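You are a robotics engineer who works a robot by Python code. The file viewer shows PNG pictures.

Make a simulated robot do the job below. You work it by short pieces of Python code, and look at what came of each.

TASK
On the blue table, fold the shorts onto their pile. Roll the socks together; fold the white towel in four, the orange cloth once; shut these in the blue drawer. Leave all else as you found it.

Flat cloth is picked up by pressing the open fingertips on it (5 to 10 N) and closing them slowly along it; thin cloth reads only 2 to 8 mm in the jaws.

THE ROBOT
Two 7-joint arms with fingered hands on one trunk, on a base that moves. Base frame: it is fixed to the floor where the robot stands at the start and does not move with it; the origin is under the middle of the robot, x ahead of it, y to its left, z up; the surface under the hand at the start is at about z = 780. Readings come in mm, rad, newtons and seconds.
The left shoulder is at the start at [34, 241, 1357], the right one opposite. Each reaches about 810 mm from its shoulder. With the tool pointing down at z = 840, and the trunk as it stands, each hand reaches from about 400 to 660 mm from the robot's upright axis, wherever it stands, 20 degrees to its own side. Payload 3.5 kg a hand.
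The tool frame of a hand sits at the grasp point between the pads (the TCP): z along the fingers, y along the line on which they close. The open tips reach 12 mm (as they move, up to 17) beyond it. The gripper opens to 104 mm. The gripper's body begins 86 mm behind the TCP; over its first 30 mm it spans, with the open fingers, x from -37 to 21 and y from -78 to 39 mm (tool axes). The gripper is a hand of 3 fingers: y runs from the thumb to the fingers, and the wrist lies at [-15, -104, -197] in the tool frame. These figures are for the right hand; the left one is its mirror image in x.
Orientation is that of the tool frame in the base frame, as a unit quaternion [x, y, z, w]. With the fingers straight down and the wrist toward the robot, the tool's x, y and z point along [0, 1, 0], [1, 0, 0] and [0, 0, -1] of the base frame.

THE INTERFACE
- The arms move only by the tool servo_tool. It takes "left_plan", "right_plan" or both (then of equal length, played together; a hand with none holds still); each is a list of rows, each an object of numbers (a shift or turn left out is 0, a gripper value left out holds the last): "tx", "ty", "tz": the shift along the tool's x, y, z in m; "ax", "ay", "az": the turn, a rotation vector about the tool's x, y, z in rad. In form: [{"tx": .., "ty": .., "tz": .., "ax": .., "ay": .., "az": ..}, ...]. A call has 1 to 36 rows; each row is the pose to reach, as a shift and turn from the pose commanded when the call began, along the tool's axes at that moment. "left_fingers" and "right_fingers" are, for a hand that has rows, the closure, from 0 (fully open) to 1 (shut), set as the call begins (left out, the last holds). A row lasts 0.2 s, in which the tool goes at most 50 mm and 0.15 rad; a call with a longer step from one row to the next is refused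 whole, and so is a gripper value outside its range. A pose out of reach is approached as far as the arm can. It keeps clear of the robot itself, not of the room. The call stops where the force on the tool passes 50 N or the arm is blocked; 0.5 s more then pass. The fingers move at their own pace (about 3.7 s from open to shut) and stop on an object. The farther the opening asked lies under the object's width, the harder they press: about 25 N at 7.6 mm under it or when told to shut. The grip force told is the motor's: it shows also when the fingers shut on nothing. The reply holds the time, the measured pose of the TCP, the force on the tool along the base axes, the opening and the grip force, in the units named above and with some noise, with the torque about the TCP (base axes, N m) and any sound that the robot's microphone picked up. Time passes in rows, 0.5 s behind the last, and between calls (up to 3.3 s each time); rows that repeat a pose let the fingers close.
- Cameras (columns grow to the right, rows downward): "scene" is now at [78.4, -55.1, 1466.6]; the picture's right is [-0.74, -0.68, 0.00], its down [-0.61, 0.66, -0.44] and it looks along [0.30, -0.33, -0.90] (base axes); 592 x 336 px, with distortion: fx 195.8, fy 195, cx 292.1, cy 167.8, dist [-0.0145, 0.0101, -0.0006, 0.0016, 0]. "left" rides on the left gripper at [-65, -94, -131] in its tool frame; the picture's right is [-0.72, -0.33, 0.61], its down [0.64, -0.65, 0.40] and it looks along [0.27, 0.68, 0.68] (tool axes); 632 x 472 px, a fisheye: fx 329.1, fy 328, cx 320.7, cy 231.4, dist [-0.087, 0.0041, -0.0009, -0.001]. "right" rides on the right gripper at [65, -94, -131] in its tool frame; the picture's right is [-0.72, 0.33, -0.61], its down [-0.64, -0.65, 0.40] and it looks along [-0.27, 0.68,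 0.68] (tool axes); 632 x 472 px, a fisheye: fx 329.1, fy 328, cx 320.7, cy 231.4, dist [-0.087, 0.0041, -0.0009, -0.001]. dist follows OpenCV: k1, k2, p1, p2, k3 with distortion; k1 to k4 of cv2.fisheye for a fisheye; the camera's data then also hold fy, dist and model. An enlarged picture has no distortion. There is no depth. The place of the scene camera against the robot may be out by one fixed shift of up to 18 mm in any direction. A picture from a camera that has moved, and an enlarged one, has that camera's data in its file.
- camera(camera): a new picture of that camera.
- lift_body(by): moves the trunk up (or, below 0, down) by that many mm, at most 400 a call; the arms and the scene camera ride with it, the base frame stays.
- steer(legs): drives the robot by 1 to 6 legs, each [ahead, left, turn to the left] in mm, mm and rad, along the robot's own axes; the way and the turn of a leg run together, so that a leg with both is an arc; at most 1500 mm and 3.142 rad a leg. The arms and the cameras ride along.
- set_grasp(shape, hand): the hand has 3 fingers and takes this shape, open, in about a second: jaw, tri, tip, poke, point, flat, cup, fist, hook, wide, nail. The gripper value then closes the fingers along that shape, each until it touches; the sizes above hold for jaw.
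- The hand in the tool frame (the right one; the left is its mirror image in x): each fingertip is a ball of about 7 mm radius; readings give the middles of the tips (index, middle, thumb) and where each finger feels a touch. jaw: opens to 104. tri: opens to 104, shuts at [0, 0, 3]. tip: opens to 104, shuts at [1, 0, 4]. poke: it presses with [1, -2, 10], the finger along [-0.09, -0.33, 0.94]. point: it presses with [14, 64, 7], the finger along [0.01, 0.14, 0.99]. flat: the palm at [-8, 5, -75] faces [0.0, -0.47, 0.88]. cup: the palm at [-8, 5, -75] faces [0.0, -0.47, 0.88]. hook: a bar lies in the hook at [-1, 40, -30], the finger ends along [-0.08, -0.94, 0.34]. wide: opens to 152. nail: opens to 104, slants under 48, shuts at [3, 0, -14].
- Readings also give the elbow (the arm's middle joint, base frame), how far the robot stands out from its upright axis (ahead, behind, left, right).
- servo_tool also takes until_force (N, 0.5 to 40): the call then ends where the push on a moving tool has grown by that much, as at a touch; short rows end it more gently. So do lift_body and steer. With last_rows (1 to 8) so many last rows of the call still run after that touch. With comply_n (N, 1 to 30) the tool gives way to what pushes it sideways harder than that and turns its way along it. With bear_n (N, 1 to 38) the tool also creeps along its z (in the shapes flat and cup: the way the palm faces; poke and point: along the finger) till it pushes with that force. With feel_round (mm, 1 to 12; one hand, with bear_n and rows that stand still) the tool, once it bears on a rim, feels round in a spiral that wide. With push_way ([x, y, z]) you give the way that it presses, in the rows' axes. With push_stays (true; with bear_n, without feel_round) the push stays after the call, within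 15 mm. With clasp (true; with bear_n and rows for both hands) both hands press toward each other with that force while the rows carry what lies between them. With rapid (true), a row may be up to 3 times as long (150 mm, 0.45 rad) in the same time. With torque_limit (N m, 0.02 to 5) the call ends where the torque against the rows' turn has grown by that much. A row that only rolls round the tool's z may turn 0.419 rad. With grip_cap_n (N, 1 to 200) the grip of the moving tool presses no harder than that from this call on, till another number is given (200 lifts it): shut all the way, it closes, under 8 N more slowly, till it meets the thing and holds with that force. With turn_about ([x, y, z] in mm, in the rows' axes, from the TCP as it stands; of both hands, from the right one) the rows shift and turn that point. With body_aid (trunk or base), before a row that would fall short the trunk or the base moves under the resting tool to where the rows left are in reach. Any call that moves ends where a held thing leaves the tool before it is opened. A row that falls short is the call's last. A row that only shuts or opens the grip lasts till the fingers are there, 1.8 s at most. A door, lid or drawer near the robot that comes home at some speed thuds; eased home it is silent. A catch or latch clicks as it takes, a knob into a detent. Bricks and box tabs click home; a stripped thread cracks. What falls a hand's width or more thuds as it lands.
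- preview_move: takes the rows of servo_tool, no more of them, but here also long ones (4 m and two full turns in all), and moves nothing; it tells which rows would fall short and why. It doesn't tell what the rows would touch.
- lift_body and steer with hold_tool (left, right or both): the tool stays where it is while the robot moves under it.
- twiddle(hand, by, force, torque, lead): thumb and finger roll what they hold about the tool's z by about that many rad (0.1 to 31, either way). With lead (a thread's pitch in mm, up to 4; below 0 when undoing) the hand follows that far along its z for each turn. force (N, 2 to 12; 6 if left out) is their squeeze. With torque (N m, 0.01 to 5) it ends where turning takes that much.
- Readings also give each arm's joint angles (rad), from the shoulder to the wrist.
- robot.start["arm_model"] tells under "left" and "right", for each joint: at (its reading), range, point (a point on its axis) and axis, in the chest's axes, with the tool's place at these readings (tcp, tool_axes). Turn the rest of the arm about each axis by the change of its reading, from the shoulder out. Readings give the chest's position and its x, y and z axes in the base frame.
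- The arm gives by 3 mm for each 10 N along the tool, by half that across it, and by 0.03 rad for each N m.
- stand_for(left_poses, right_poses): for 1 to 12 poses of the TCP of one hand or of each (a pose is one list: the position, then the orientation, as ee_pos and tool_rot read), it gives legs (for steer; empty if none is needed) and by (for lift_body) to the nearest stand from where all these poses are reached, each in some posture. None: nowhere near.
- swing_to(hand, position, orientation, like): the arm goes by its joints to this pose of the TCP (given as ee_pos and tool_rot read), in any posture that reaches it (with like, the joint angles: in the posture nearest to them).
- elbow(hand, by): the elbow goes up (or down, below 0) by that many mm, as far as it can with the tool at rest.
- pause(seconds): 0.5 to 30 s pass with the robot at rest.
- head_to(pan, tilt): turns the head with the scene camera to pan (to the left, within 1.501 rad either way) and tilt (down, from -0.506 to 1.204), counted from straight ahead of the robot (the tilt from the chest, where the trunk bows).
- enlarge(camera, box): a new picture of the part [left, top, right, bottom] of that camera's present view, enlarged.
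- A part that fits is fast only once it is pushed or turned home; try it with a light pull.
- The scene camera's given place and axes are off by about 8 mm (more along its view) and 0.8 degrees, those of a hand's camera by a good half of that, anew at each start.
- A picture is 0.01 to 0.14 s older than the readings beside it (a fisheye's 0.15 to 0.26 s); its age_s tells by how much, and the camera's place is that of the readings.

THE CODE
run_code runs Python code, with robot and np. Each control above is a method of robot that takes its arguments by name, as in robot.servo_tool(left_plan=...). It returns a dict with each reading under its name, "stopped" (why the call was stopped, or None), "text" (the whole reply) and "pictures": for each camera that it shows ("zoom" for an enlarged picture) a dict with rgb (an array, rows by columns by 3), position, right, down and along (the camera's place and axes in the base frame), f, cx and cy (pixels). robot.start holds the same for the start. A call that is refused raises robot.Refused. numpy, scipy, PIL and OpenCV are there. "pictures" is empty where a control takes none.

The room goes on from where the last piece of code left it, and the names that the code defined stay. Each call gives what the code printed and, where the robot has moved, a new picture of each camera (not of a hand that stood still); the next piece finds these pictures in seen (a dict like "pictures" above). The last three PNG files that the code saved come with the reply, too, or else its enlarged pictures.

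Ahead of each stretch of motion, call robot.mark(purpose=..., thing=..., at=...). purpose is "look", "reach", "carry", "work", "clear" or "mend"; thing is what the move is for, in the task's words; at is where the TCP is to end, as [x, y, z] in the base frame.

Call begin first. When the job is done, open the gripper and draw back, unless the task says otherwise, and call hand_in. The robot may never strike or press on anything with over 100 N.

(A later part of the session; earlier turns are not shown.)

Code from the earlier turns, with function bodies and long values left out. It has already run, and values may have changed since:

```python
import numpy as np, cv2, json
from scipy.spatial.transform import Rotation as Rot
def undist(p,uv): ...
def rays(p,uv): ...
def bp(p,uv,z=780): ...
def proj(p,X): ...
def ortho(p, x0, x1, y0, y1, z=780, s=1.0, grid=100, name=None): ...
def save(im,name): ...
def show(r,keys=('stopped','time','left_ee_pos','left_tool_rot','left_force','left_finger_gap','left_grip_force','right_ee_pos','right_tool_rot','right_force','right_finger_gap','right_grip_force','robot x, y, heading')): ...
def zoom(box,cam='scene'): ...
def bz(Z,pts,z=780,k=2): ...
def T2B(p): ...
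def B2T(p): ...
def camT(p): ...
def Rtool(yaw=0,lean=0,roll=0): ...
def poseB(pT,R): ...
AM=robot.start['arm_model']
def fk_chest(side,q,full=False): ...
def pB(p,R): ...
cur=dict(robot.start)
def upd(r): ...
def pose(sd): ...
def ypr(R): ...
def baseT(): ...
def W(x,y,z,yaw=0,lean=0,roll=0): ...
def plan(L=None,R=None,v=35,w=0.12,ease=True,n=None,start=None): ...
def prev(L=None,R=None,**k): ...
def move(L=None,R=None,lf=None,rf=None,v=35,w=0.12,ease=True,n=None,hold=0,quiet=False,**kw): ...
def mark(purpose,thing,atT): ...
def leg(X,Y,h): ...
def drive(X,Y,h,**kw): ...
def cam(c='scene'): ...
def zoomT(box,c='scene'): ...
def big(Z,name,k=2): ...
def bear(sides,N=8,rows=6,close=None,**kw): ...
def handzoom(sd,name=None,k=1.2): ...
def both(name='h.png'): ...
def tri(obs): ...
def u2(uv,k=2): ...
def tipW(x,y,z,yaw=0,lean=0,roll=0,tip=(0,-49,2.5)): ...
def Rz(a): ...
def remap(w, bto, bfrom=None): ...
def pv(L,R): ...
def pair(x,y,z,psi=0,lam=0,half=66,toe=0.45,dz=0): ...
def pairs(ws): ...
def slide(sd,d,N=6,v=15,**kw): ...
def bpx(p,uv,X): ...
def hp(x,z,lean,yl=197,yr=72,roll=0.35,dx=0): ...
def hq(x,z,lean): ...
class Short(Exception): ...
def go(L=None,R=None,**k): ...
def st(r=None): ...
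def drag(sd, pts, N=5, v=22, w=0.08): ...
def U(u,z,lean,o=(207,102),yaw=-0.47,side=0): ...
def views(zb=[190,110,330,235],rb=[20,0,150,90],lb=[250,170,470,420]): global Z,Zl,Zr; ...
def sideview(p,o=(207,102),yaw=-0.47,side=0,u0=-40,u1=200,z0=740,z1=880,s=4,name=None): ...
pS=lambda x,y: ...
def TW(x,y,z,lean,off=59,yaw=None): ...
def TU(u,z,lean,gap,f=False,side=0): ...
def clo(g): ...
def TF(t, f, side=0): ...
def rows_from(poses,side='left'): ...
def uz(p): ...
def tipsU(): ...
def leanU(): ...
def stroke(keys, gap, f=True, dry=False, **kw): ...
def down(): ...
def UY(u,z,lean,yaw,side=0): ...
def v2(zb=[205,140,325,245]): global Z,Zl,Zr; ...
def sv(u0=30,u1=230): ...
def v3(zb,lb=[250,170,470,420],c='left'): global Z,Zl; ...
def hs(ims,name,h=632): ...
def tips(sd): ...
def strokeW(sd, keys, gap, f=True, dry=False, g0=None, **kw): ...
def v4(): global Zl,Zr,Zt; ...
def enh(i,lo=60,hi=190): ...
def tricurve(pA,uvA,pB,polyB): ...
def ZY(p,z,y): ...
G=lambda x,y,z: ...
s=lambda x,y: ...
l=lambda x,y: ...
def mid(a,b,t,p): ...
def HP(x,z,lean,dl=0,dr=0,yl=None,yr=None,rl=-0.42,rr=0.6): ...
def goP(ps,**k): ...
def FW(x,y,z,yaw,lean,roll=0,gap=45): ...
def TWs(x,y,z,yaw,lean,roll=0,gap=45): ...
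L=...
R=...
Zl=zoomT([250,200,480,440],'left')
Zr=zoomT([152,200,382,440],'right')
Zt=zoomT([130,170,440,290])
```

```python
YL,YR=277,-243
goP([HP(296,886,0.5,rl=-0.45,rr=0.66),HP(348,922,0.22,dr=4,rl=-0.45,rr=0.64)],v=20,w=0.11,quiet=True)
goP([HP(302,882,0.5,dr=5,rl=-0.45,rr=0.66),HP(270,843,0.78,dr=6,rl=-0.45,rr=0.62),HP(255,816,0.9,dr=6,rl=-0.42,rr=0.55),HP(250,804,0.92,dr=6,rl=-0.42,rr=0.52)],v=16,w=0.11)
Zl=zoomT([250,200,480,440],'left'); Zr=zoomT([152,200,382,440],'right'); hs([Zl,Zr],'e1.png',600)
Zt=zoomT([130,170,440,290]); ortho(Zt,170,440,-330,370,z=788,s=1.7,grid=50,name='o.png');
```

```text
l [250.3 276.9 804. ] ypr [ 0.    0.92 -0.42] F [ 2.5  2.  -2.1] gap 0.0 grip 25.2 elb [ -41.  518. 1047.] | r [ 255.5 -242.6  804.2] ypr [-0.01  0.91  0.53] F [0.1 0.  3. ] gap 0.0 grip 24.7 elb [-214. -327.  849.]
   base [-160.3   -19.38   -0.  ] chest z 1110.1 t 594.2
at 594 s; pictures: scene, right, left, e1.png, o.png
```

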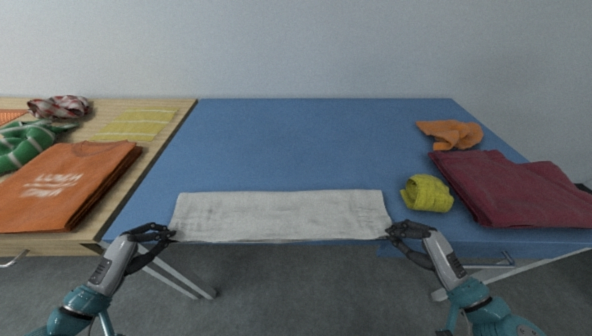

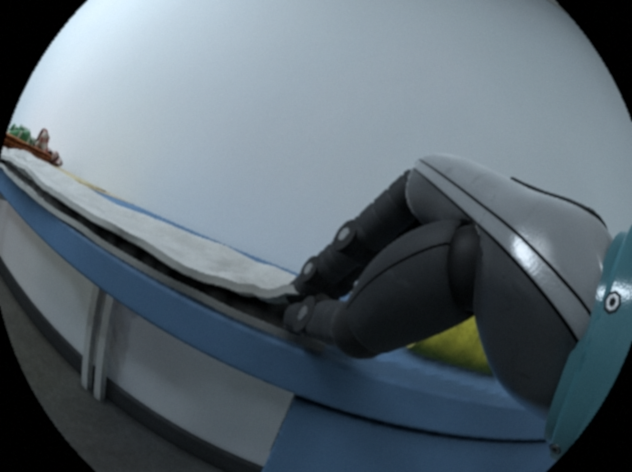

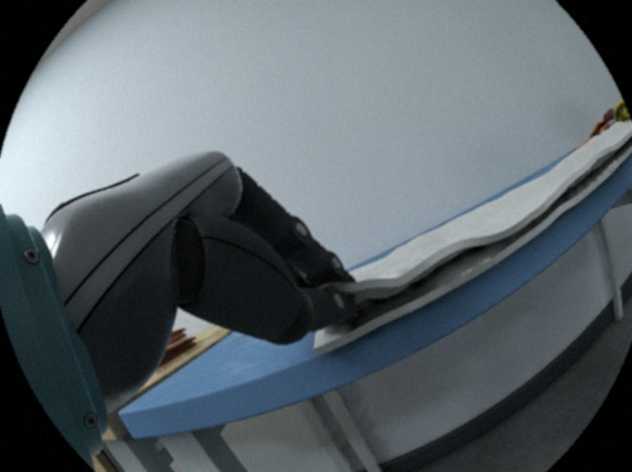

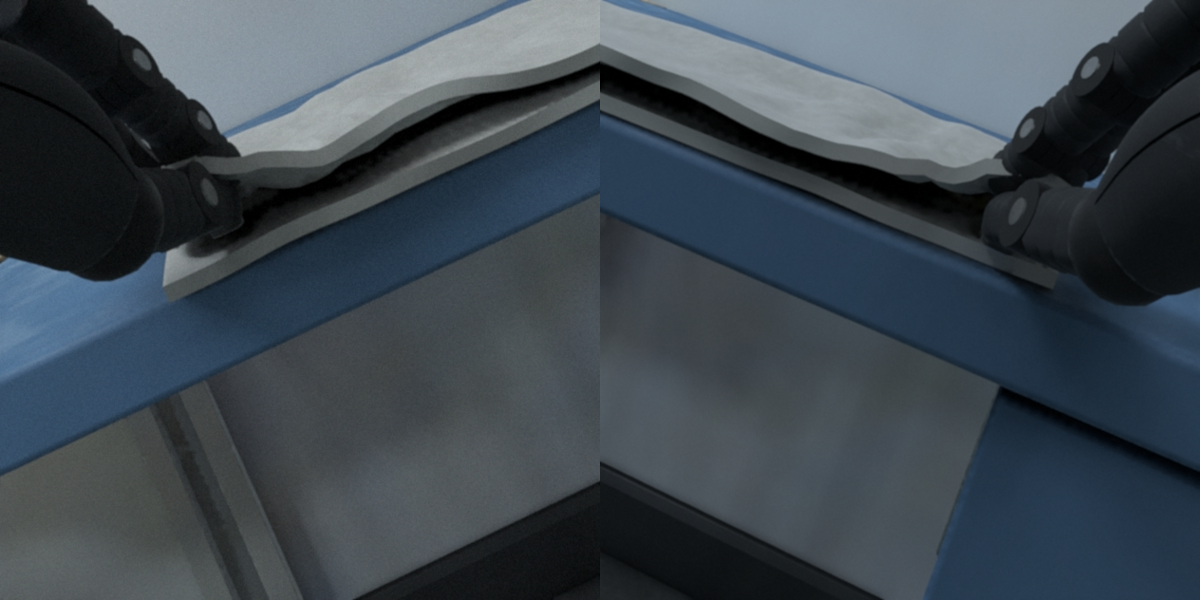

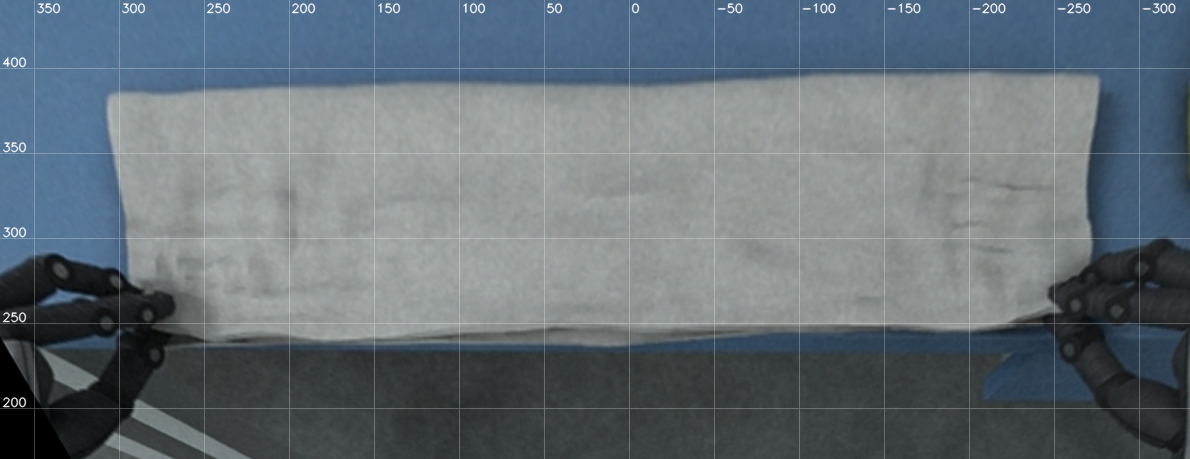

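```python
mark('clear','white towel',[228,YL,815])
goP([HP(246,808,0.9,dr=6,rl=-0.42,rr=0.54),HP(238,812,0.86,dr=6,rl=-0.42,rr=0.58),HP(229,817,0.82,dr=6,rl=-0.44,rr=0.62)],n=6,ease=False,lf=clo(30),rf=clo(30),quiet=True)
mark('reach','white towel',[318,-230,800])
L=[W(250,270,852,0,0.6,-0.45),W(310,200,862,-0.1,0.35,-0.2),TWs(314,140,830,-0.15,0.3,0,gap=30),TWs(313,138,803,-0.15,0.3,0,gap=30)]
R=[W(262,-243,852,0.3,0.5,0.6),W(310,-240,868,1.0,0.1,0.25),FW(318,-200,835,1.55,-0.12),FW(318,-200,803,1.57,-0.12)]
go(L=L,R=R,rf=clo(45),v=24,w=0.13)
bear(['left','right'],4,rows=7)
Zt=zoomT([130,170,440,290]); ortho(Zt,170,440,-330,370,z=788,s=1.7,grid=50,name='o.png');
```

```text
l [333.3 134.1 811.6] ypr [-0.15  0.3   0.  ] F [ 0.4  0.8 -0.5] gap 30.4 grip 0.1 elb [ 95. 441. 972.] | r [ 317.6 -229.7  809.8] ypr [ 1.56 -0.12 -0.  ] F [1.3 0.5 0.7] gap 43.7 grip 0.0 elb [ 105. -466.  969.]
   base [-160.3   -19.38   -0.  ] chest z 1108.8 t 600.8
l [335.8 133.8 803.9] ypr [-0.15  0.3  -0.  ] F [-0.8  1.2  3.7] gap 28.9 grip 0.1 elb [ 94. 439. 969.] | r [ 317.4 -230.3  804.5] ypr [ 1.56 -0.12 -0.  ] F [1.3 0.6 0.8] gap 43.7 grip 0.1 elb [ 104. -466.  967.]
   base [-160.3   -19.38   -0.  ] chest z 1108.8 t 602.6
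at 603 s; pictures: scene, right, left, o.png
```

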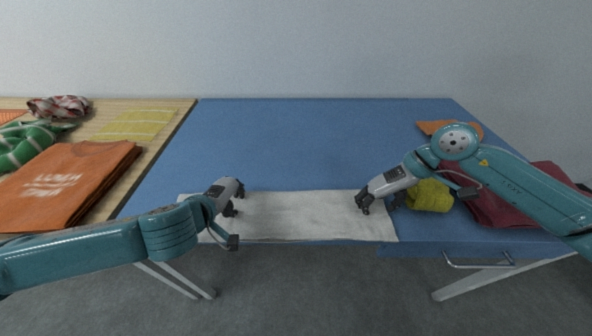

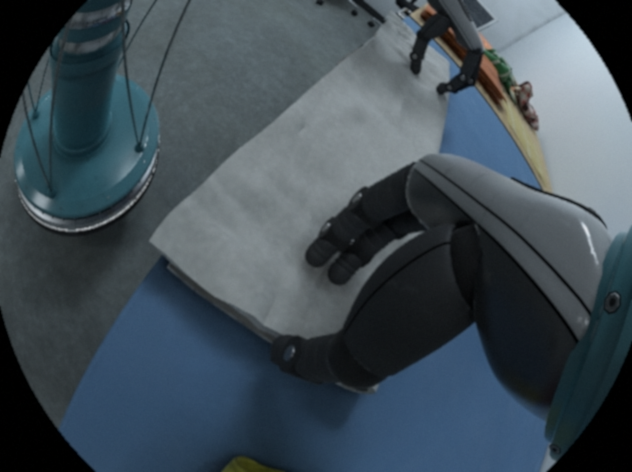

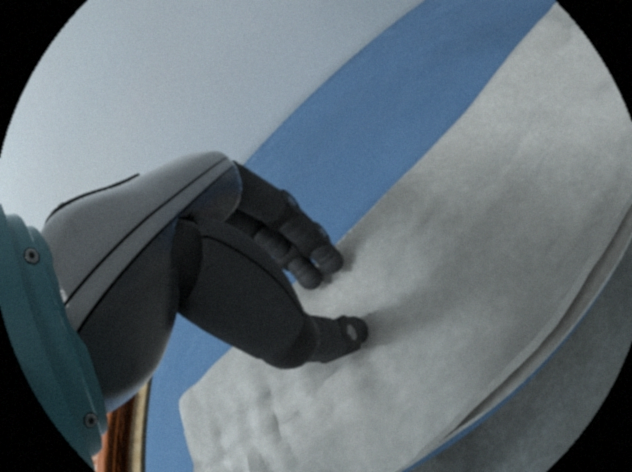

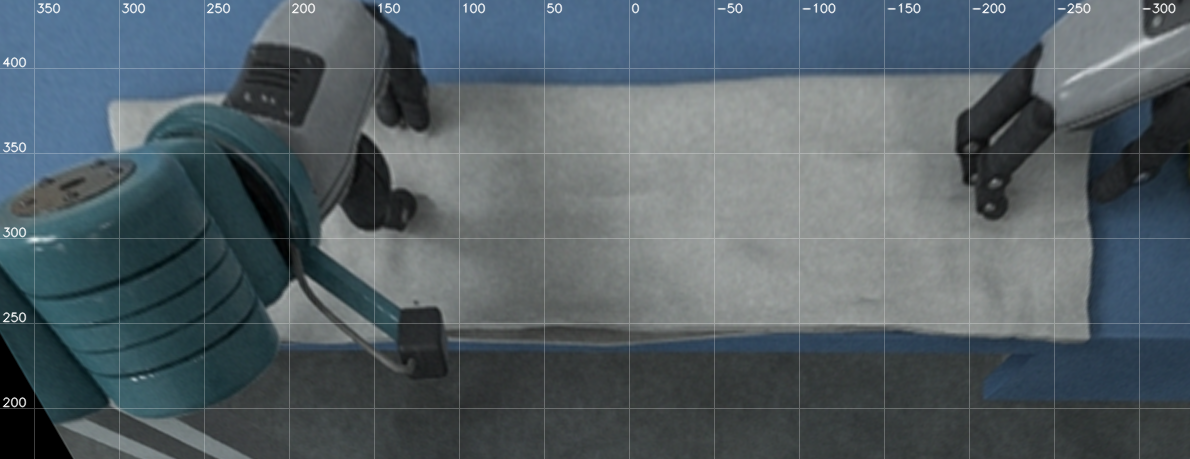

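```python
tl=tips('left')[0]; tr=tips('right')[1]; print(tl,tr); D=np.linalg.norm((tl-tr)[:2])+1.5
mark('work','white towel',[235,-173,800])
go(R=[FW(tr[0],tr[1],tr[2]-3,1.57,-0.12,gap=44)],n=2,ease=False)
tr=tips('right')[1]
L=[];R=[]
for th,nx,ny,ll in [(1.35,322,-196,0.33),(1.1,322,-188,0.36),(0.85,312,-178,0.4),(0.62,290,-168,0.42),(0.45,262,-160,0.42)]:
    R.append(FW(nx,ny,tr[2]-0.5,th,-0.12,gap=44)); L.append(TWs(nx+D*np.cos(th),ny+D*np.sin(th),tl[2]-0.5,-0.15-0.35*(1.57-th),ll,0,gap=29))
go(L=L,R=R,v=15,w=0.07,bear_n=4)
Zt=zoomT([190,90,440,290]); ortho(Zt,150,780,-330,250,z=788,s=1.3,grid=50,name='o.png');
```

```text
[314.79813423 135.97199372 794.58635666] [ 317.58666388 -202.11473588  796.7716689 ]
l [335.9 133.9 803.8] ypr [-0.15  0.3  -0.  ] F [-0.7  1.5  3.1] gap 29.6 grip 0.1 elb [ 94. 439. 969.] | r [ 317.6 -230.4  802. ] ypr [ 1.57 -0.12  0.  ] F [1.3 0.4 2.8] gap 43.7 grip 0.1 elb [ 105. -464.  966.]
   base [-160.3   -19.38   -0.  ] chest z 1108.8 t 603.3
Traceback (most recent call last):
  File "code172", line 8, in <module>
    go(L=L,R=R,v=15,w=0.07,bear_n=4)
    ~~^^^^^^^^^^^^^^^^^^^^^^^^^^^^^^
  File "code74", line 7, in go
    raise Short(' | '.join(l for l in r['text'].split('\n') if 'fingertips' not in l))
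Short: right hand would fall short: row 24, 25 (row 24: joint 5, 7 at its end (1 is at the shoulder); short by 4.0 mm and 0.017 rad; another posture of the arm reaches the last pose; with body_aid the robot looks for a place from which the rows are in reach)
at 603 s; pictures: scene
```

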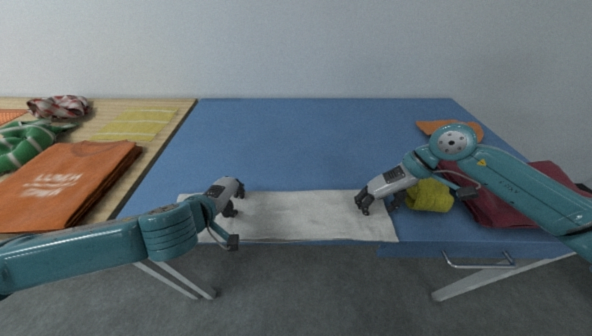

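```python
for yl in (0.6,0.72):
    L=[];R=[]
    for th,yw,nx,ny,ll in [(1.35,1.35,322,-196,0.33),(1.1,1.1,322,-188,0.36),(0.85,0.88,312,-178,0.4),(0.62,yl+0.1,290,-168,0.42),(0.45,yl,262,-160,0.42)]:
        R.append(FW(nx,ny,tr[2]-0.5,yw,-0.12,gap=44)); L.append(TWs(nx+D*np.cos(th),ny+D*np.sin(th),tl[2]-0.5,-0.15-0.35*(1.57-th),ll,0,gap=29))
    try:
        go(L=L,R=R,v=15,w=0.07,bear_n=4); break
    except Short as e:
        print(e)
        if 'would fall' not in str(e): break
Zt=zoomT([190,90,440,290]); ortho(Zt,150,780,-330,250,z=788,s=1.3,grid=50,name='o.png'); print(cur['right_joint angles'])
```

```text
l [583.8 -21.4 807.2] ypr [-0.54  0.42  0.  ] F [1.1 2.3 0.7] gap 29.6 grip 0.0 elb [ 217.  237. 1004.] | r [ 239.3 -176.4  801.8] ypr [ 0.6  -0.12  0.  ] F [ 1.4 -0.6  2.3] gap 46.4 grip 0.2 elb [  -2. -309.  813.]
   base [-160.3   -19.38   -0.  ] chest z 1108.8 t 608.9
[0.347, 0.188, -0.195, 2.386, -2.719, 1.925, 3.028]
at 609 s; pictures: scene, right, left, o.png
```

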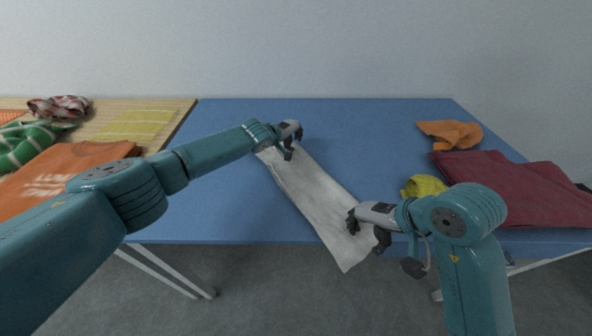

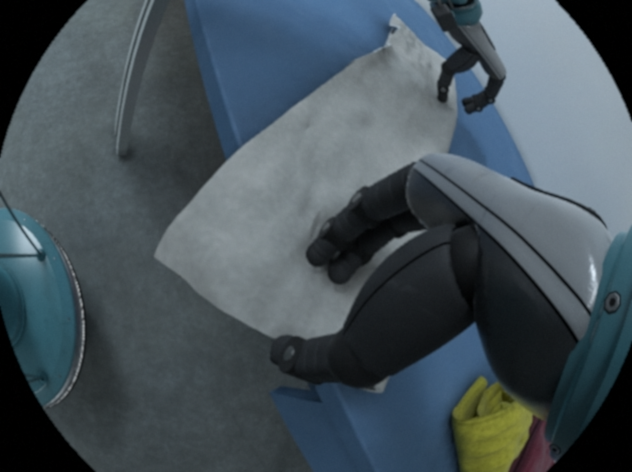

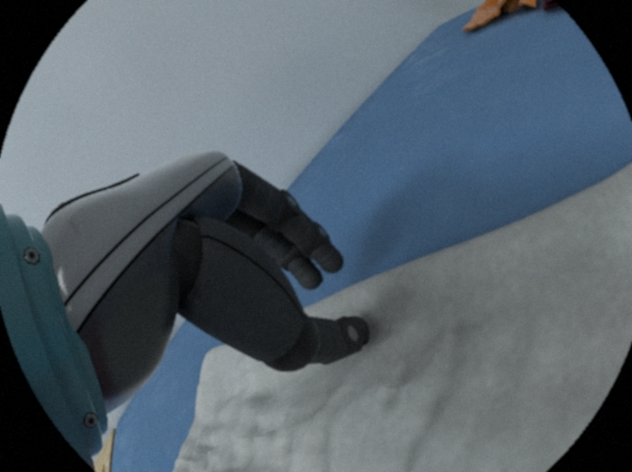

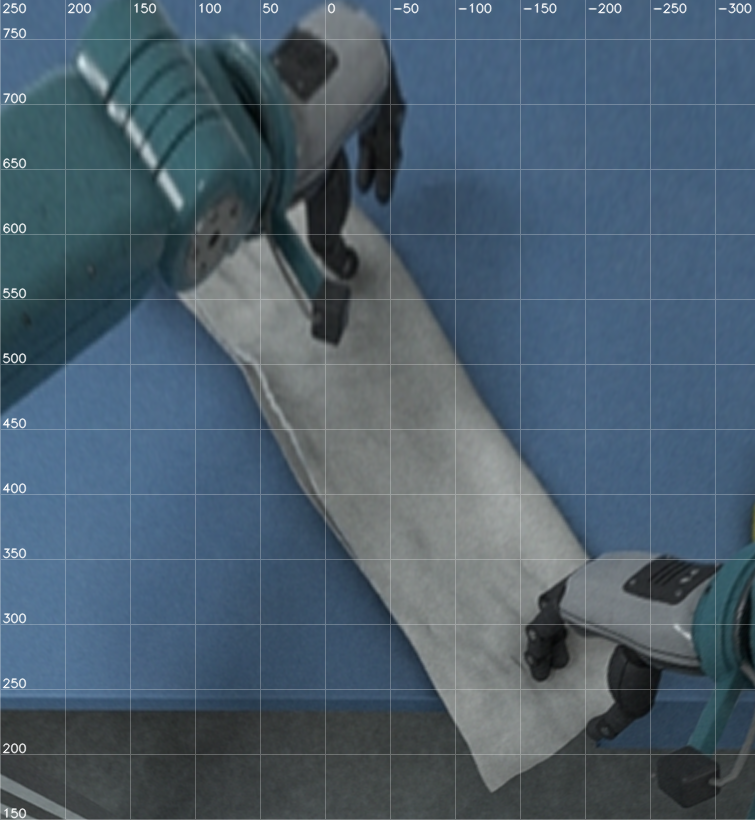

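```python
YW2=0.55; O2=np.array([208.,-192.])
def V(u,z,lean,side=0,yaw=None): return U(u,z,lean,o=O2,yaw=YW2 if yaw is None else yaw,side=side)
seq=[V(25,830,0.0),V(-15,825,0.6),V(-20,790,1.1),V(22,790,1.15),V(70,900,0.8),V(110,1050,0.4),V(250,950,0.0),V(340,805,-0.3)]
for n in (3,4,5,6,8):
    print(n,pv(None,seq[:n]))
from scipy.optimize import least_squares
def chestT():
    A=np.array(cur['chest axes']).T; c=np.array(cur['chest position']); 
    M=np.stack([B2T(A[:,i]) for i in range(3)],1); return B2T(c),M
def fkT(sd,q):
    c,M=chestT(); P,A,pts,ax=fk_chest(sd,q,True); return c+M@P,M@A,c+pts@M.T
def ikT(sd,ps,q0,w=3):
    rg=np.array(AM[sd]['range'])
    def f(q):
        P,A,_=fkT(sd,q); return np.r_[P-ps[0],200*Rot.from_matrix(A.T@ps[1]).as_rotvec(),w*(q-q0)]
    r=least_squares(f,np.clip(q0,rg[:,0]+1e-3,rg[:,1]-1e-3),bounds=(rg[:,0],rg[:,1])); return r.x,np.linalg.norm(r.fun[:6])
q=np.array(cur['right_joint angles']); print(fkT('right',q)[0],pose('right')[0])
for s_ in seq:
    q,e=ikT('right',s_,q); print(q.round(2),round(e,1))
```

```text
3 right hand would fall short: row 1, 2, 3, 4, 5, 6, 7, 8, 9 (row 1: joint 4, 7 at its end (1 is at the shoulder); short by 5.0 mm and 0.017 rad; another posture of the arm reaches the last pose; with body_aid the robot looks for a place from which the rows are in reach)
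4 right hand would fall short: row 1, 2, 3, 4, 5, 6, 7, 8, 9, 10, 11 (row 1: joint 4, 7 at its end (1 is at the shoulder); short by 3.0 mm and 0.017 rad; another posture of the arm reaches the last pose; with body_aid the robot looks for a place from which the rows are in reach)
5 right hand would fall short: row 2, 3, 4, 5, 6, 7, 8, 9, 10, 11, 12, 13, 14, 15, 16, 17, 18, 19, 20 (row 2: joint 4, 7 at its end (1 is at the shoulder); short by 6.0 mm and 0.052 rad; the last pose is in reach with the trunk moved by 50.0 mm; with body_aid the robot looks for a place from which the rows are in reach)
6 right hand would fall short: row 1, 2, 3, 4, 5, 6, 7, 8, 9, 10, 11, 12, 13, 14, 15, 16, 17, 18 (row 1: joint 4, 7 at its end (1 is at the shoulder); short by 3.0 mm and 0.017 rad; another posture of the arm reaches the last pose; with body_aid the robot looks for a place from which the rows are in reach)
8 right hand would fall short: row 2, 3, 4, 5, 6, 7, 8, 9, 10, 11, 12, 13, 14, 15, 16, 17, 18, 19, 20, 21, 22, 23, 24, 25, 26, 27, 28 (row 2: joint 4, 7 at its end (1 is at the shoulder); short by 11.0 mm and 0.122 rad; another posture of the arm reaches the last pose; with body_aid the robot looks for a place from which the rows are in reach)
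[ 239.55707388 -176.10125601  802.11889617] [ 239.27105761 -176.36578747  801.8       ]
[ 0.3   0.12 -0.11  2.51 -2.74  1.94  3.  ] 3.7
[-0.33 -0.2   0.43  2.51 -1.98  1.2   2.13] 17.2
[-0.34 -0.4   0.59  2.12 -1.33  1.28  1.38] 0.1
[-0.26 -0.4   0.51  2.05 -1.35  1.22  1.33] 0.0
[-0.   -0.4   0.34  2.51 -2.19  1.32  2.19] 14.8
[ 0.83 -0.14 -0.01  2.51 -2.73  2.01  3.  ] 32.8
[ 1.08 -0.17 -0.22  1.66 -2.86  1.9   3.  ] 13.6
[ 1.48 -0.32 -0.34  0.33 -2.86  1.25  3.  ] 1.3
at 609 s; pictures: scene
```

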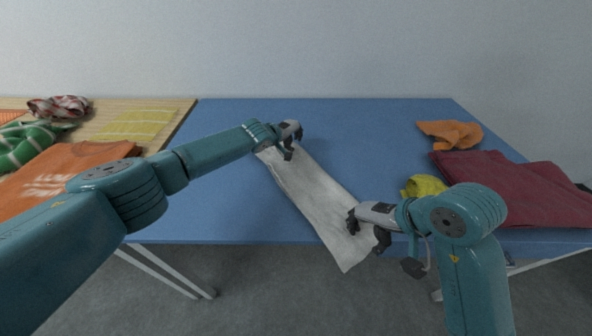

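```python
mark('reach','white towel',V(0,880,0.7)[0])
go(L=[W(575,0,860,-0.5,0.4),W(480,200,940,-0.3,0.3)],R=[W(270,-182,850,0.66,-0.08),W(345,-255,930,0.8,0.35)],v=30,rf=clo(50))
drive(-192,60,0)
print(cur['right_joint angles'])
q0=np.array(cur['right_joint angles'])
for tgt in [V(10,880,0.7),V(40,930,0.8),V(60,950,1.0)]:
    q1,e=ikT('right',tgt,np.array([0.3,0.8,-0.5,2.3,0.6,-0.7,-0.2]),w=1.0)
    P=np.array([fkT('right',q0+(q1-q0)*t)[0] for t in np.linspace(0,1,11)])
    print(q1.round(2),round(e,1)); print(P.round().astype(int).tolist())
```

```text
Traceback (most recent call last):
  File "code176", line 2, in <module>
    go(L=[W(575,0,860,-0.5,0.4),W(480,200,940,-0.3,0.3)],R=[W(270,-182,850,0.66,-0.08),W(345,-255,930,0.8,0.35)],v=30,rf=clo(50))
    ~~^^^^^^^^^^^^^^^^^^^^^^^^^^^^^^^^^^^^^^^^^^^^^^^^^^^^^^^^^^^^^^^^^^^^^^^^^^^^^^^^^^^^^^^^^^^^^^^^^^^^^^^^^^^^^^^^^^^^^^^^^^^
  File "code74", line 7, in go
    raise Short(' | '.join(l for l in r['text'].split('\n') if 'fingertips' not in l))
Short: right hand would fall short: row 3 (row 3: joint 6, 7 at its end (1 is at the shoulder); short by 13.0 mm and 0.017 rad; another posture of the arm reaches the last pose; with body_aid the robot looks for a place from which the rows are in reach)
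at 609 s; pictures: scene
```

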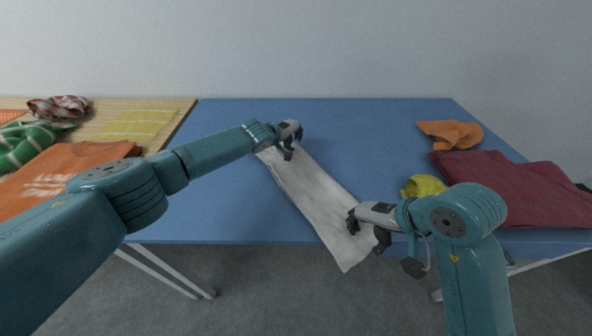

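```python
Lp=[W(578,-10,845,-0.52,0.4),W(550,60,900,-0.45,0.35),W(480,200,940,-0.3,0.3)]
for Rp in ([W(250,-176,822,0.72,0.0),W(300,-200,875,0.85,0.3),W(380,-260,940,0.7,0.65)],[W(246,-176,818,0.8,0.0),W(300,-200,870,0.95,0.35),W(380,-260,940,0.8,0.7)]):
    try:
        go(L=Lp,R=Rp,v=28,rf=clo(50)); ok=True; break
    except Short as e:
        print(e); ok=False
        if 'would fall' not in str(e): break
if ok:
    drive(-192,60,0)
    print(cur['right_joint angles'])
    q0=np.array(cur['right_joint angles'])
    for tgt in [V(10,880,0.7),V(40,930,0.8),V(60,950,1.0)]:
        q1,e=ikT('right',tgt,np.array([0.3,0.8,-0.5,2.3,0.6,-0.7,-0.2]),w=1.0)
        P=np.array([fkT('right',q0+(q1-q0)*t)[0] for t in np.linspace(0,1,11)])
        print(q1.round(2),round(e,1)); print(P.round().astype(int).tolist())
```

```text
l [480.3 200.8 938.8] ypr [-0.31  0.3  -0.01] F [ 0.7  0.9 -0.8] gap 30.8 grip 0.1 elb [ 127.  450. 1072.] | r [ 380.1 -259.   938.7] ypr [0.7  0.65 0.  ] F [0.1 0.1 1.6] gap 50.5 grip 0.0 elb [  48. -333.  836.]
   base [-160.3   -19.38   -0.  ] chest z 1110.0 t 613.0
l [448.2 281.1 939. ] ypr [-0.3  0.3  0. ] F [ 0.4  0.7 -0.5] gap 30.8 grip 0.0 elb [  95.  529. 1072.] | r [ 348.3 -179.3  938.9] ypr [0.7  0.65 0.01] F [-0.3  0.4  1.9] gap 50.5 grip 0.1 elb [  17. -254.  836.]
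   base [-199.     61.18    0.01] chest z 1110.0 t 614.4
[0.538, 0.215, 0.375, 2.08, -2.046, 1.47, 2.564]
[-0.46  0.72  0.39  2.49  1.21 -0.49 -0.38] 0.0
[[349, -180, 939], [329, -158, 976], [303, -149, 1020], [280, -158, 1063], [266, -182, 1096], [265, -215, 1109], [276, -245, 1096], [288, -261, 1057], [289, -256, 998], [266, -229, 934], [217, -187, 880]]
[-0.28  0.73  0.35  2.51  1.12 -0.53 -0.21] 1.1
[[349, -180, 939], [331, -157, 984], [306, -147, 1033], [282, -153, 1081], [266, -175, 1119], [264, -204, 1138], [275, -231, 1133], [290, -245, 1101], [298, -239, 1049], [284, -212, 987], [243, -171, 930]]
[-0.3   0.87  0.21  2.46  0.91 -0.14 -0.04] 0.0
[[349, -180, 939], [328, -156, 970], [302, -139, 1006], [275, -133, 1043], [256, -138, 1077], [248, -153, 1101], [252, -172, 1109], [266, -187, 1096], [278, -191, 1061], [279, -182, 1009], [259, -161, 950]]
at 614 s; pictures: scene, right, left
```

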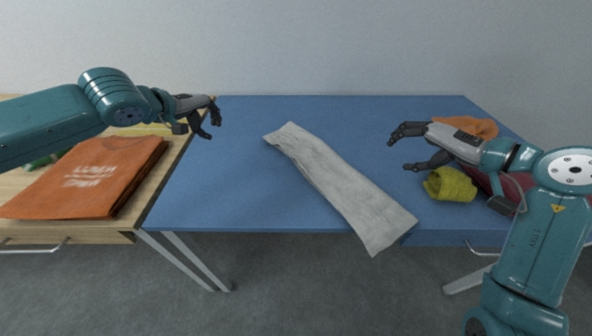

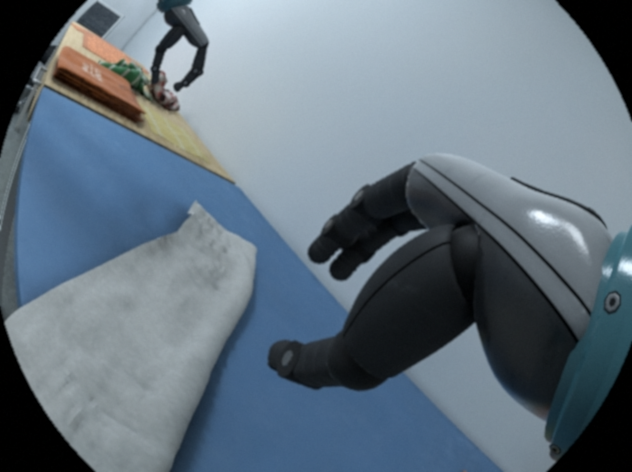

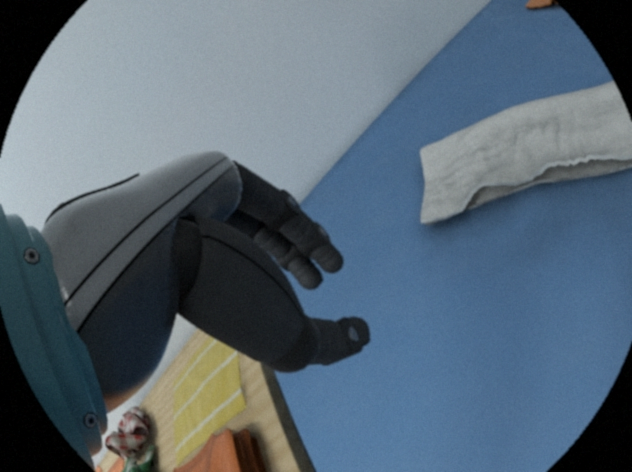

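```python
tgt=V(-30,812,1.1)
q1,e=ikT('right',tgt,np.array([-0.4,0.7,0.3,2.3,1.0,-0.4,-0.2]),w=1.0)
P=np.array([fkT('right',q0+(q1-q0)*t)[0] for t in np.linspace(0,1,11)]); print(q1.round(2),round(e,1),P.round().astype(int).tolist())
def toB(ps):
    Rb=np.stack([T2B(ps[1][:,i]) for i in range(3)],1); return [float(x) for x in T2B(ps[0])],[float(x) for x in Rot.from_matrix(Rb).as_quat()]
pb,qb=toB(tgt)
try:
    r=upd(robot.swing_to(hand='right',position=pb,orientation=qb,like=[float(x) for x in q1])); st(r); print(cur['right_joint angles'])
except robot.Refused as ex: print('refused',ex)
```

```text
[-0.63  0.97 -0.04  2.05  0.55  0.71  0.08] 0.0 [[349, -180, 939], [318, -155, 923], [284, -134, 915], [250, -120, 913], [221, -113, 918], [201, -114, 924], [191, -124, 927], [190, -140, 921], [193, -161, 900], [193, -184, 863], [182, -208, 812]]
l [448.2 281.4 939. ] ypr [-0.3  0.3  0. ] F [ 0.7  0.4 -0.7] gap 30.8 grip 0.0 elb [  95.  529. 1072.] | r [ 181.9 -207.5  811.6] ypr [0.54 1.1  0.01] F [0.1 0.5 3.5] gap 50.5 grip 0.0 elb [-212. -426.  969.]
   base [-199.14   61.55    0.01] chest z 1109.9 t 618.1
[-0.634, 0.955, -0.026, 2.051, 0.527, 0.703, 0.103]
at 618 s; pictures: scene, right
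```

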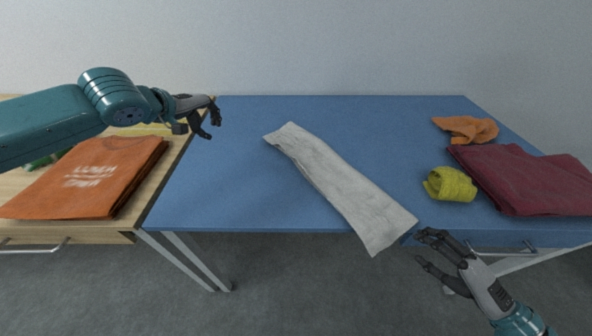

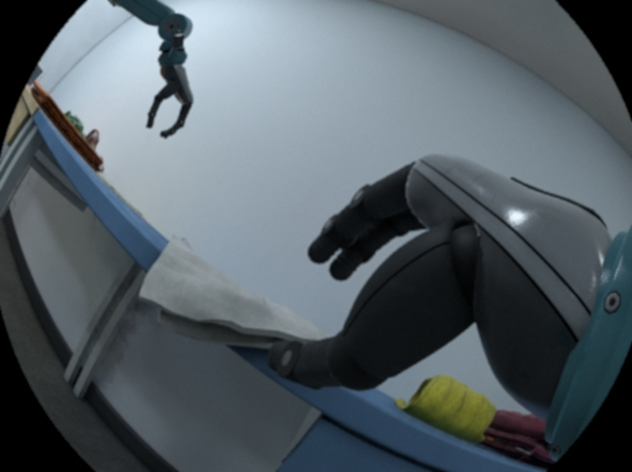

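```python
Zt=zoomT([250,110,440,265]); ortho(Zt,130,780,-330,250,z=786,s=1.3,grid=50,name='o.png')
Zr=zoomT([120,230,380,420],'right'); Ze=zoomT([345,200,435,265]); hs([Zr,Ze],'e1.png',520)
```

```text
at 618 s; pictures: o.png, e1.png
```

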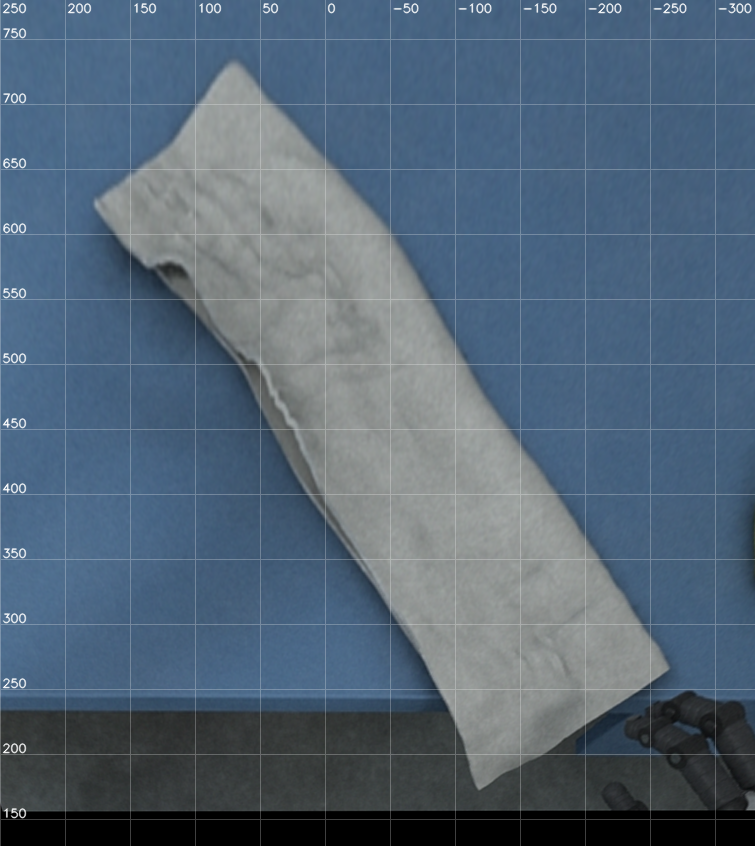

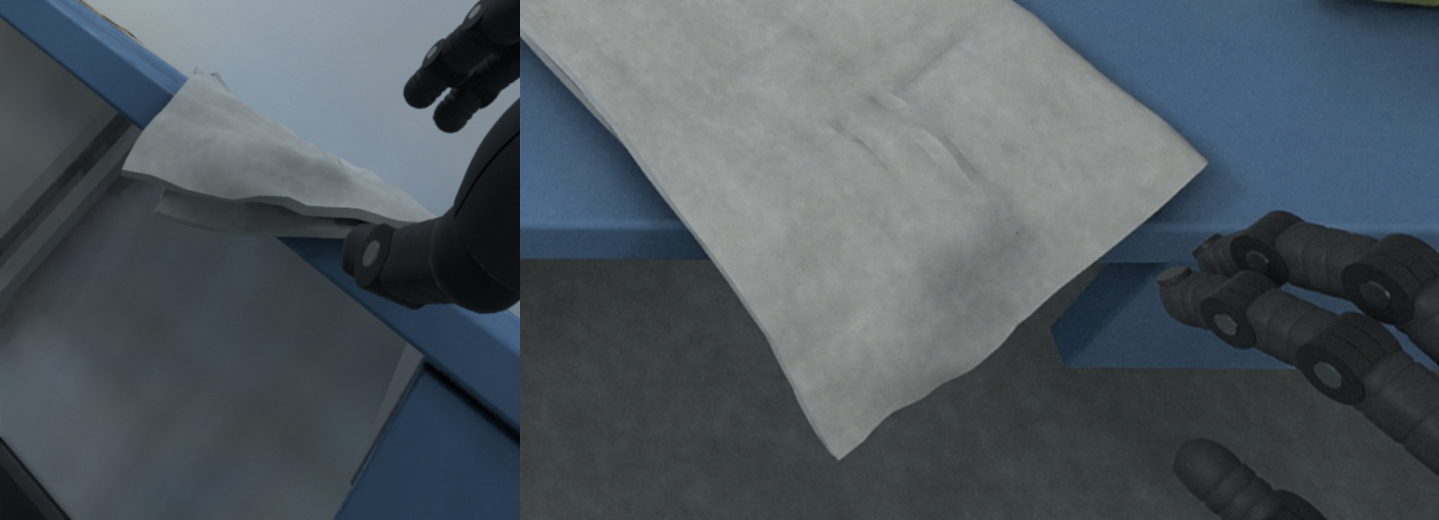

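```python
def VT(u,z,lean,side=0): 
    p,_=V(u,z,lean,side); return (p[0],p[1],z,YW2,lean)
mark('reach','white towel',V(33,802,1.12)[0])
go(R=[TWs(*VT(-18,762,1.15),gap=50),TWs(*VT(15,758,1.18),gap=50)],v=14)
strokeW('right',[(0.6,*VT(17,774,1.16)),(1.1,*VT(22,789,1.14)),(1.8,*VT(30,794,1.12)),(2.2,*VT(30,795,1.12))],0,f=False,grip_cap_n=12)
Zr=zoomT([120,200,400,420],'right'); Ze=zoomT([345,190,435,265]); hs([Zr,Ze],'e1.png',520)
seq=[V(50,850,1.0),V(55,950,0.7),V(42,1060,0.35),V(75,1025,0.25),V(215,945,-0.1),V(310,808,-0.3)]
for n in (3,6): print(n,pv(None,seq[:n]))
print(cur['right_joint angles'])
```

```text
l [448.2 281.2 939.1] ypr [-0.3  0.3  0. ] F [ 0.6  0.6 -0.7] gap 30.8 grip 0.1 elb [  95.  529. 1072.] | r [ 229.6 -178.8  789.7] ypr [0.55 1.18 0.  ] F [ 0.1 -0.1  2.6] gap 50.5 grip 0.0 elb [-177. -397.  909.]
   base [-199.14   61.55    0.01] chest z 1109.9 t 620.3
other tip: 241,-171,817 239,-172,817 239,-172,820 240,-171,814 239,-172,806 239,-172,807
l [448.2 281.2 939.1] ypr [-0.3  0.3  0. ] F [ 0.8  0.7 -0.8] gap 30.8 grip 0.1 elb [  95.  529. 1072.] | r [ 234.8 -176.6  802.8] ypr [ 0.55  1.13 -0.01] F [-0.8  0.1  3.1] gap 0.0 grip 11.8 elb [-178. -405.  918.]
   base [-199.14   61.55    0.01] chest z 1109.9 t 623.0
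tips [array([ 233., -178.,  788.]), array([ 240., -173.,  804.])] [[7.6, 3.1, 4.0], [-10.1, 3.6, 6.4], [-0.4, -14.1, 4.3]]
3 right hand would fall short: row 4, 5, 6 (row 4: joint 4 at its end (1 is at the shoulder); short by 41.0 mm and 0.122 rad; another posture of the arm reaches the last pose; with body_aid the robot looks for a place from which the rows are in reach)
6 right hand would fall short: row 4, 5, 6, 7, 8 (row 4: joint 4 at its end (1 is at the shoulder); short by 17.0 mm and 0.052 rad; another posture of the arm reaches the last pose; with body_aid the robot looks for a place from which the rows are in reach)
[-0.314, 0.862, -0.213, 1.967, 0.473, 0.585, 0.126]
at 623 s; pictures: scene, right, e1.png
```

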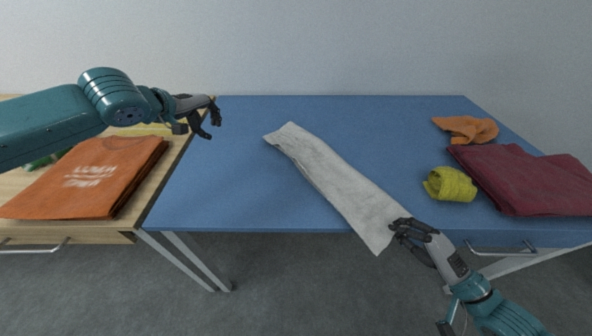

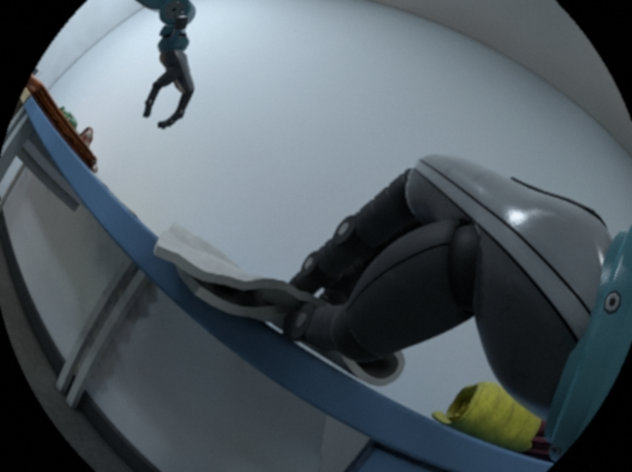

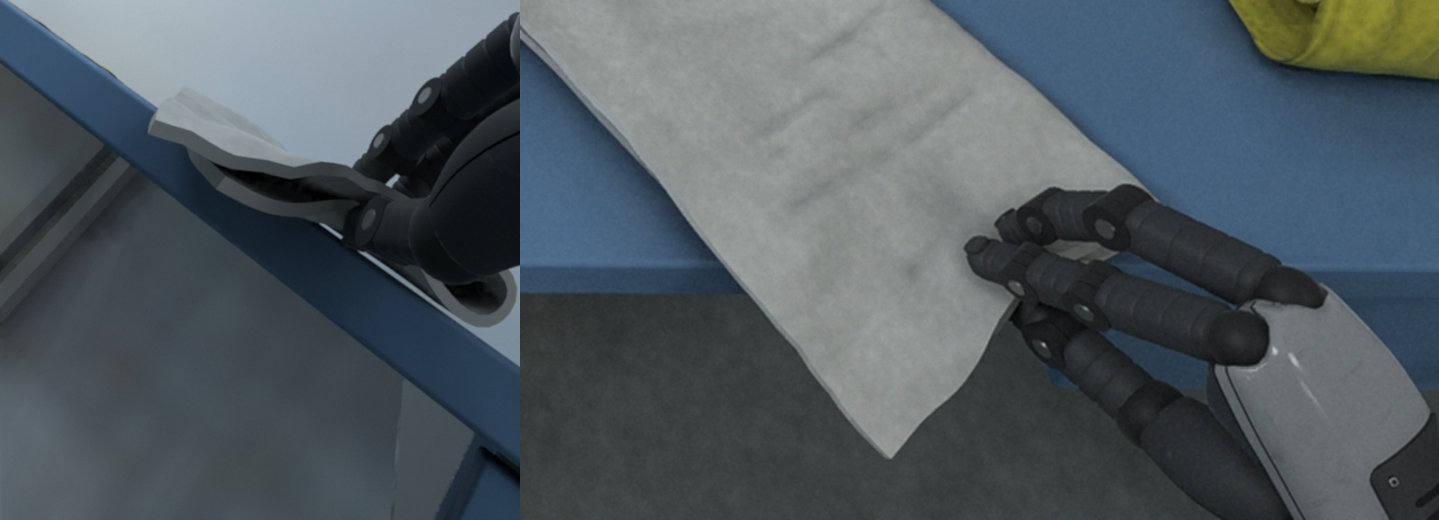

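```python
def wd(sd,ps):
    b=baseT(); sh=np.r_[b[:2]+Rz(b[2])[:2,:2]@np.array([97,241 if sd=='left' else -241]),cur['chest position'][2]]
    return round(float(np.linalg.norm(ps[0]+ps[1]@np.array([15 if sd=='left' else -15,-104,-197])-sh)))
seq=[V(48,832,0.92),V(78,885,0.5),V(72,975,0.12),V(42,1062,0.0),V(75,1025,0.0),V(215,945,-0.15),V(310,808,-0.3)]
print([wd('right',x) for x in seq]); t=pv(None,seq); print(t)
if 'every row' in t:
    mark('work','white towel',seq[3][0])
    go(R=seq[:4],v=22,w=0.11,hold=2); print(cur['right_joint angles'])
    Zt=zoomT([250,60,460,265]); big(Zt,'t.png'); ortho(Zt,180,700,-300,250,z=788,s=1.3,grid=50,name='o.png')
```

```text
[317, 260, 279, 308, 315, 441, 563]
every row is in reach
l [448.2 281.2 939.1] ypr [-0.3  0.3  0. ] F [ 0.8  0.7 -0.6] gap 30.8 grip 0.0 elb [  95.  529. 1072.] | r [ 244.  -169.5 1062.1] ypr [ 0.55 -0.01  0.  ] F [1.4 0.6 0.1] gap 0.0 grip 12.2 elb [  79. -421. 1068.]
   base [-199.14   61.55    0.01] chest z 1110.1 t 626.6
[1.44, 0.977, -0.504, 2.217, 1.511, -1.766, 0.529]
at 627 s; pictures: scene, right, t.png, o.png
```

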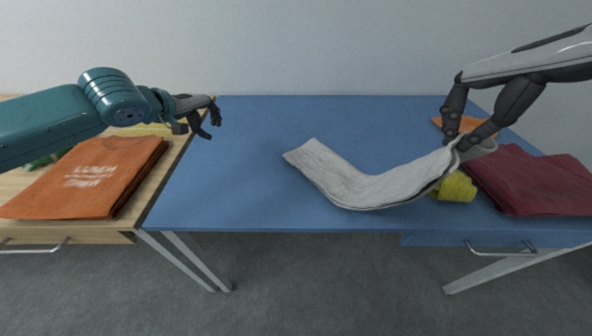

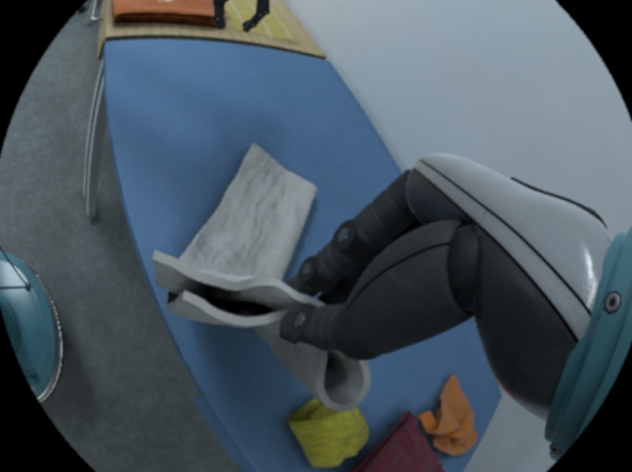

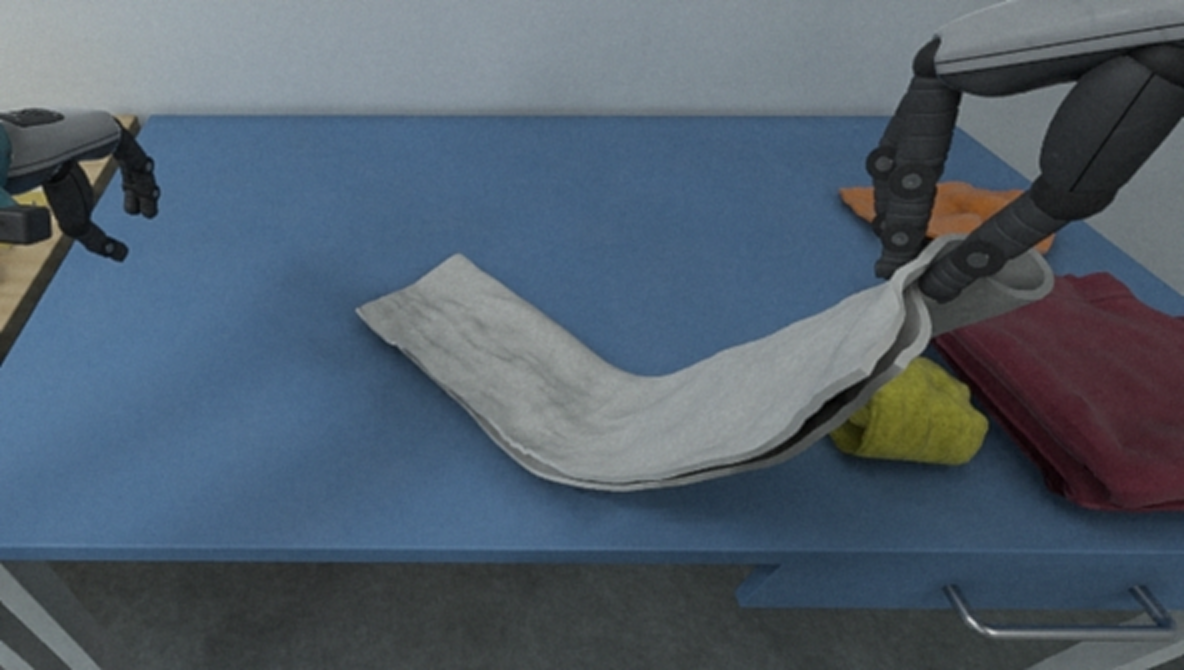

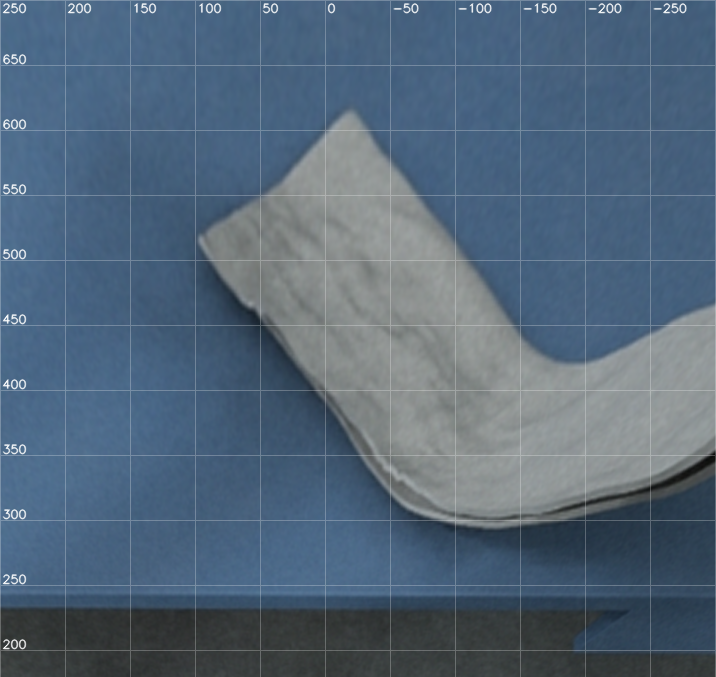

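```python
go(R=[V(-35,1062,-0.1,side=5)],v=20,hold=1)
Zt=zoomT([270,120,400,230]); ortho(Zt,250,620,-220,130,z=788,s=2,grid=50,name='o.png')
Zr=zoomT([170,110,360,290],'right'); ortho(Zr,250,620,-220,130,z=788,s=2,grid=50,name='o2.png');
```

```text
l [448.3 281.4 938.9] ypr [-0.3  0.3  0. ] F [ 0.2  0.6 -0.6] gap 30.8 grip 0.1 elb [  95.  529. 1072.] | r [ 175.6 -205.6 1061.9] ypr [ 0.55 -0.1   0.  ] F [ 2.1  0.8 -0.7] gap 0.0 grip 11.7 elb [  18. -459. 1091.]
   base [-199.14   61.55    0.01] chest z 1110.4 t 629.0
at 629 s; pictures: scene, right, o.png, o2.png
```

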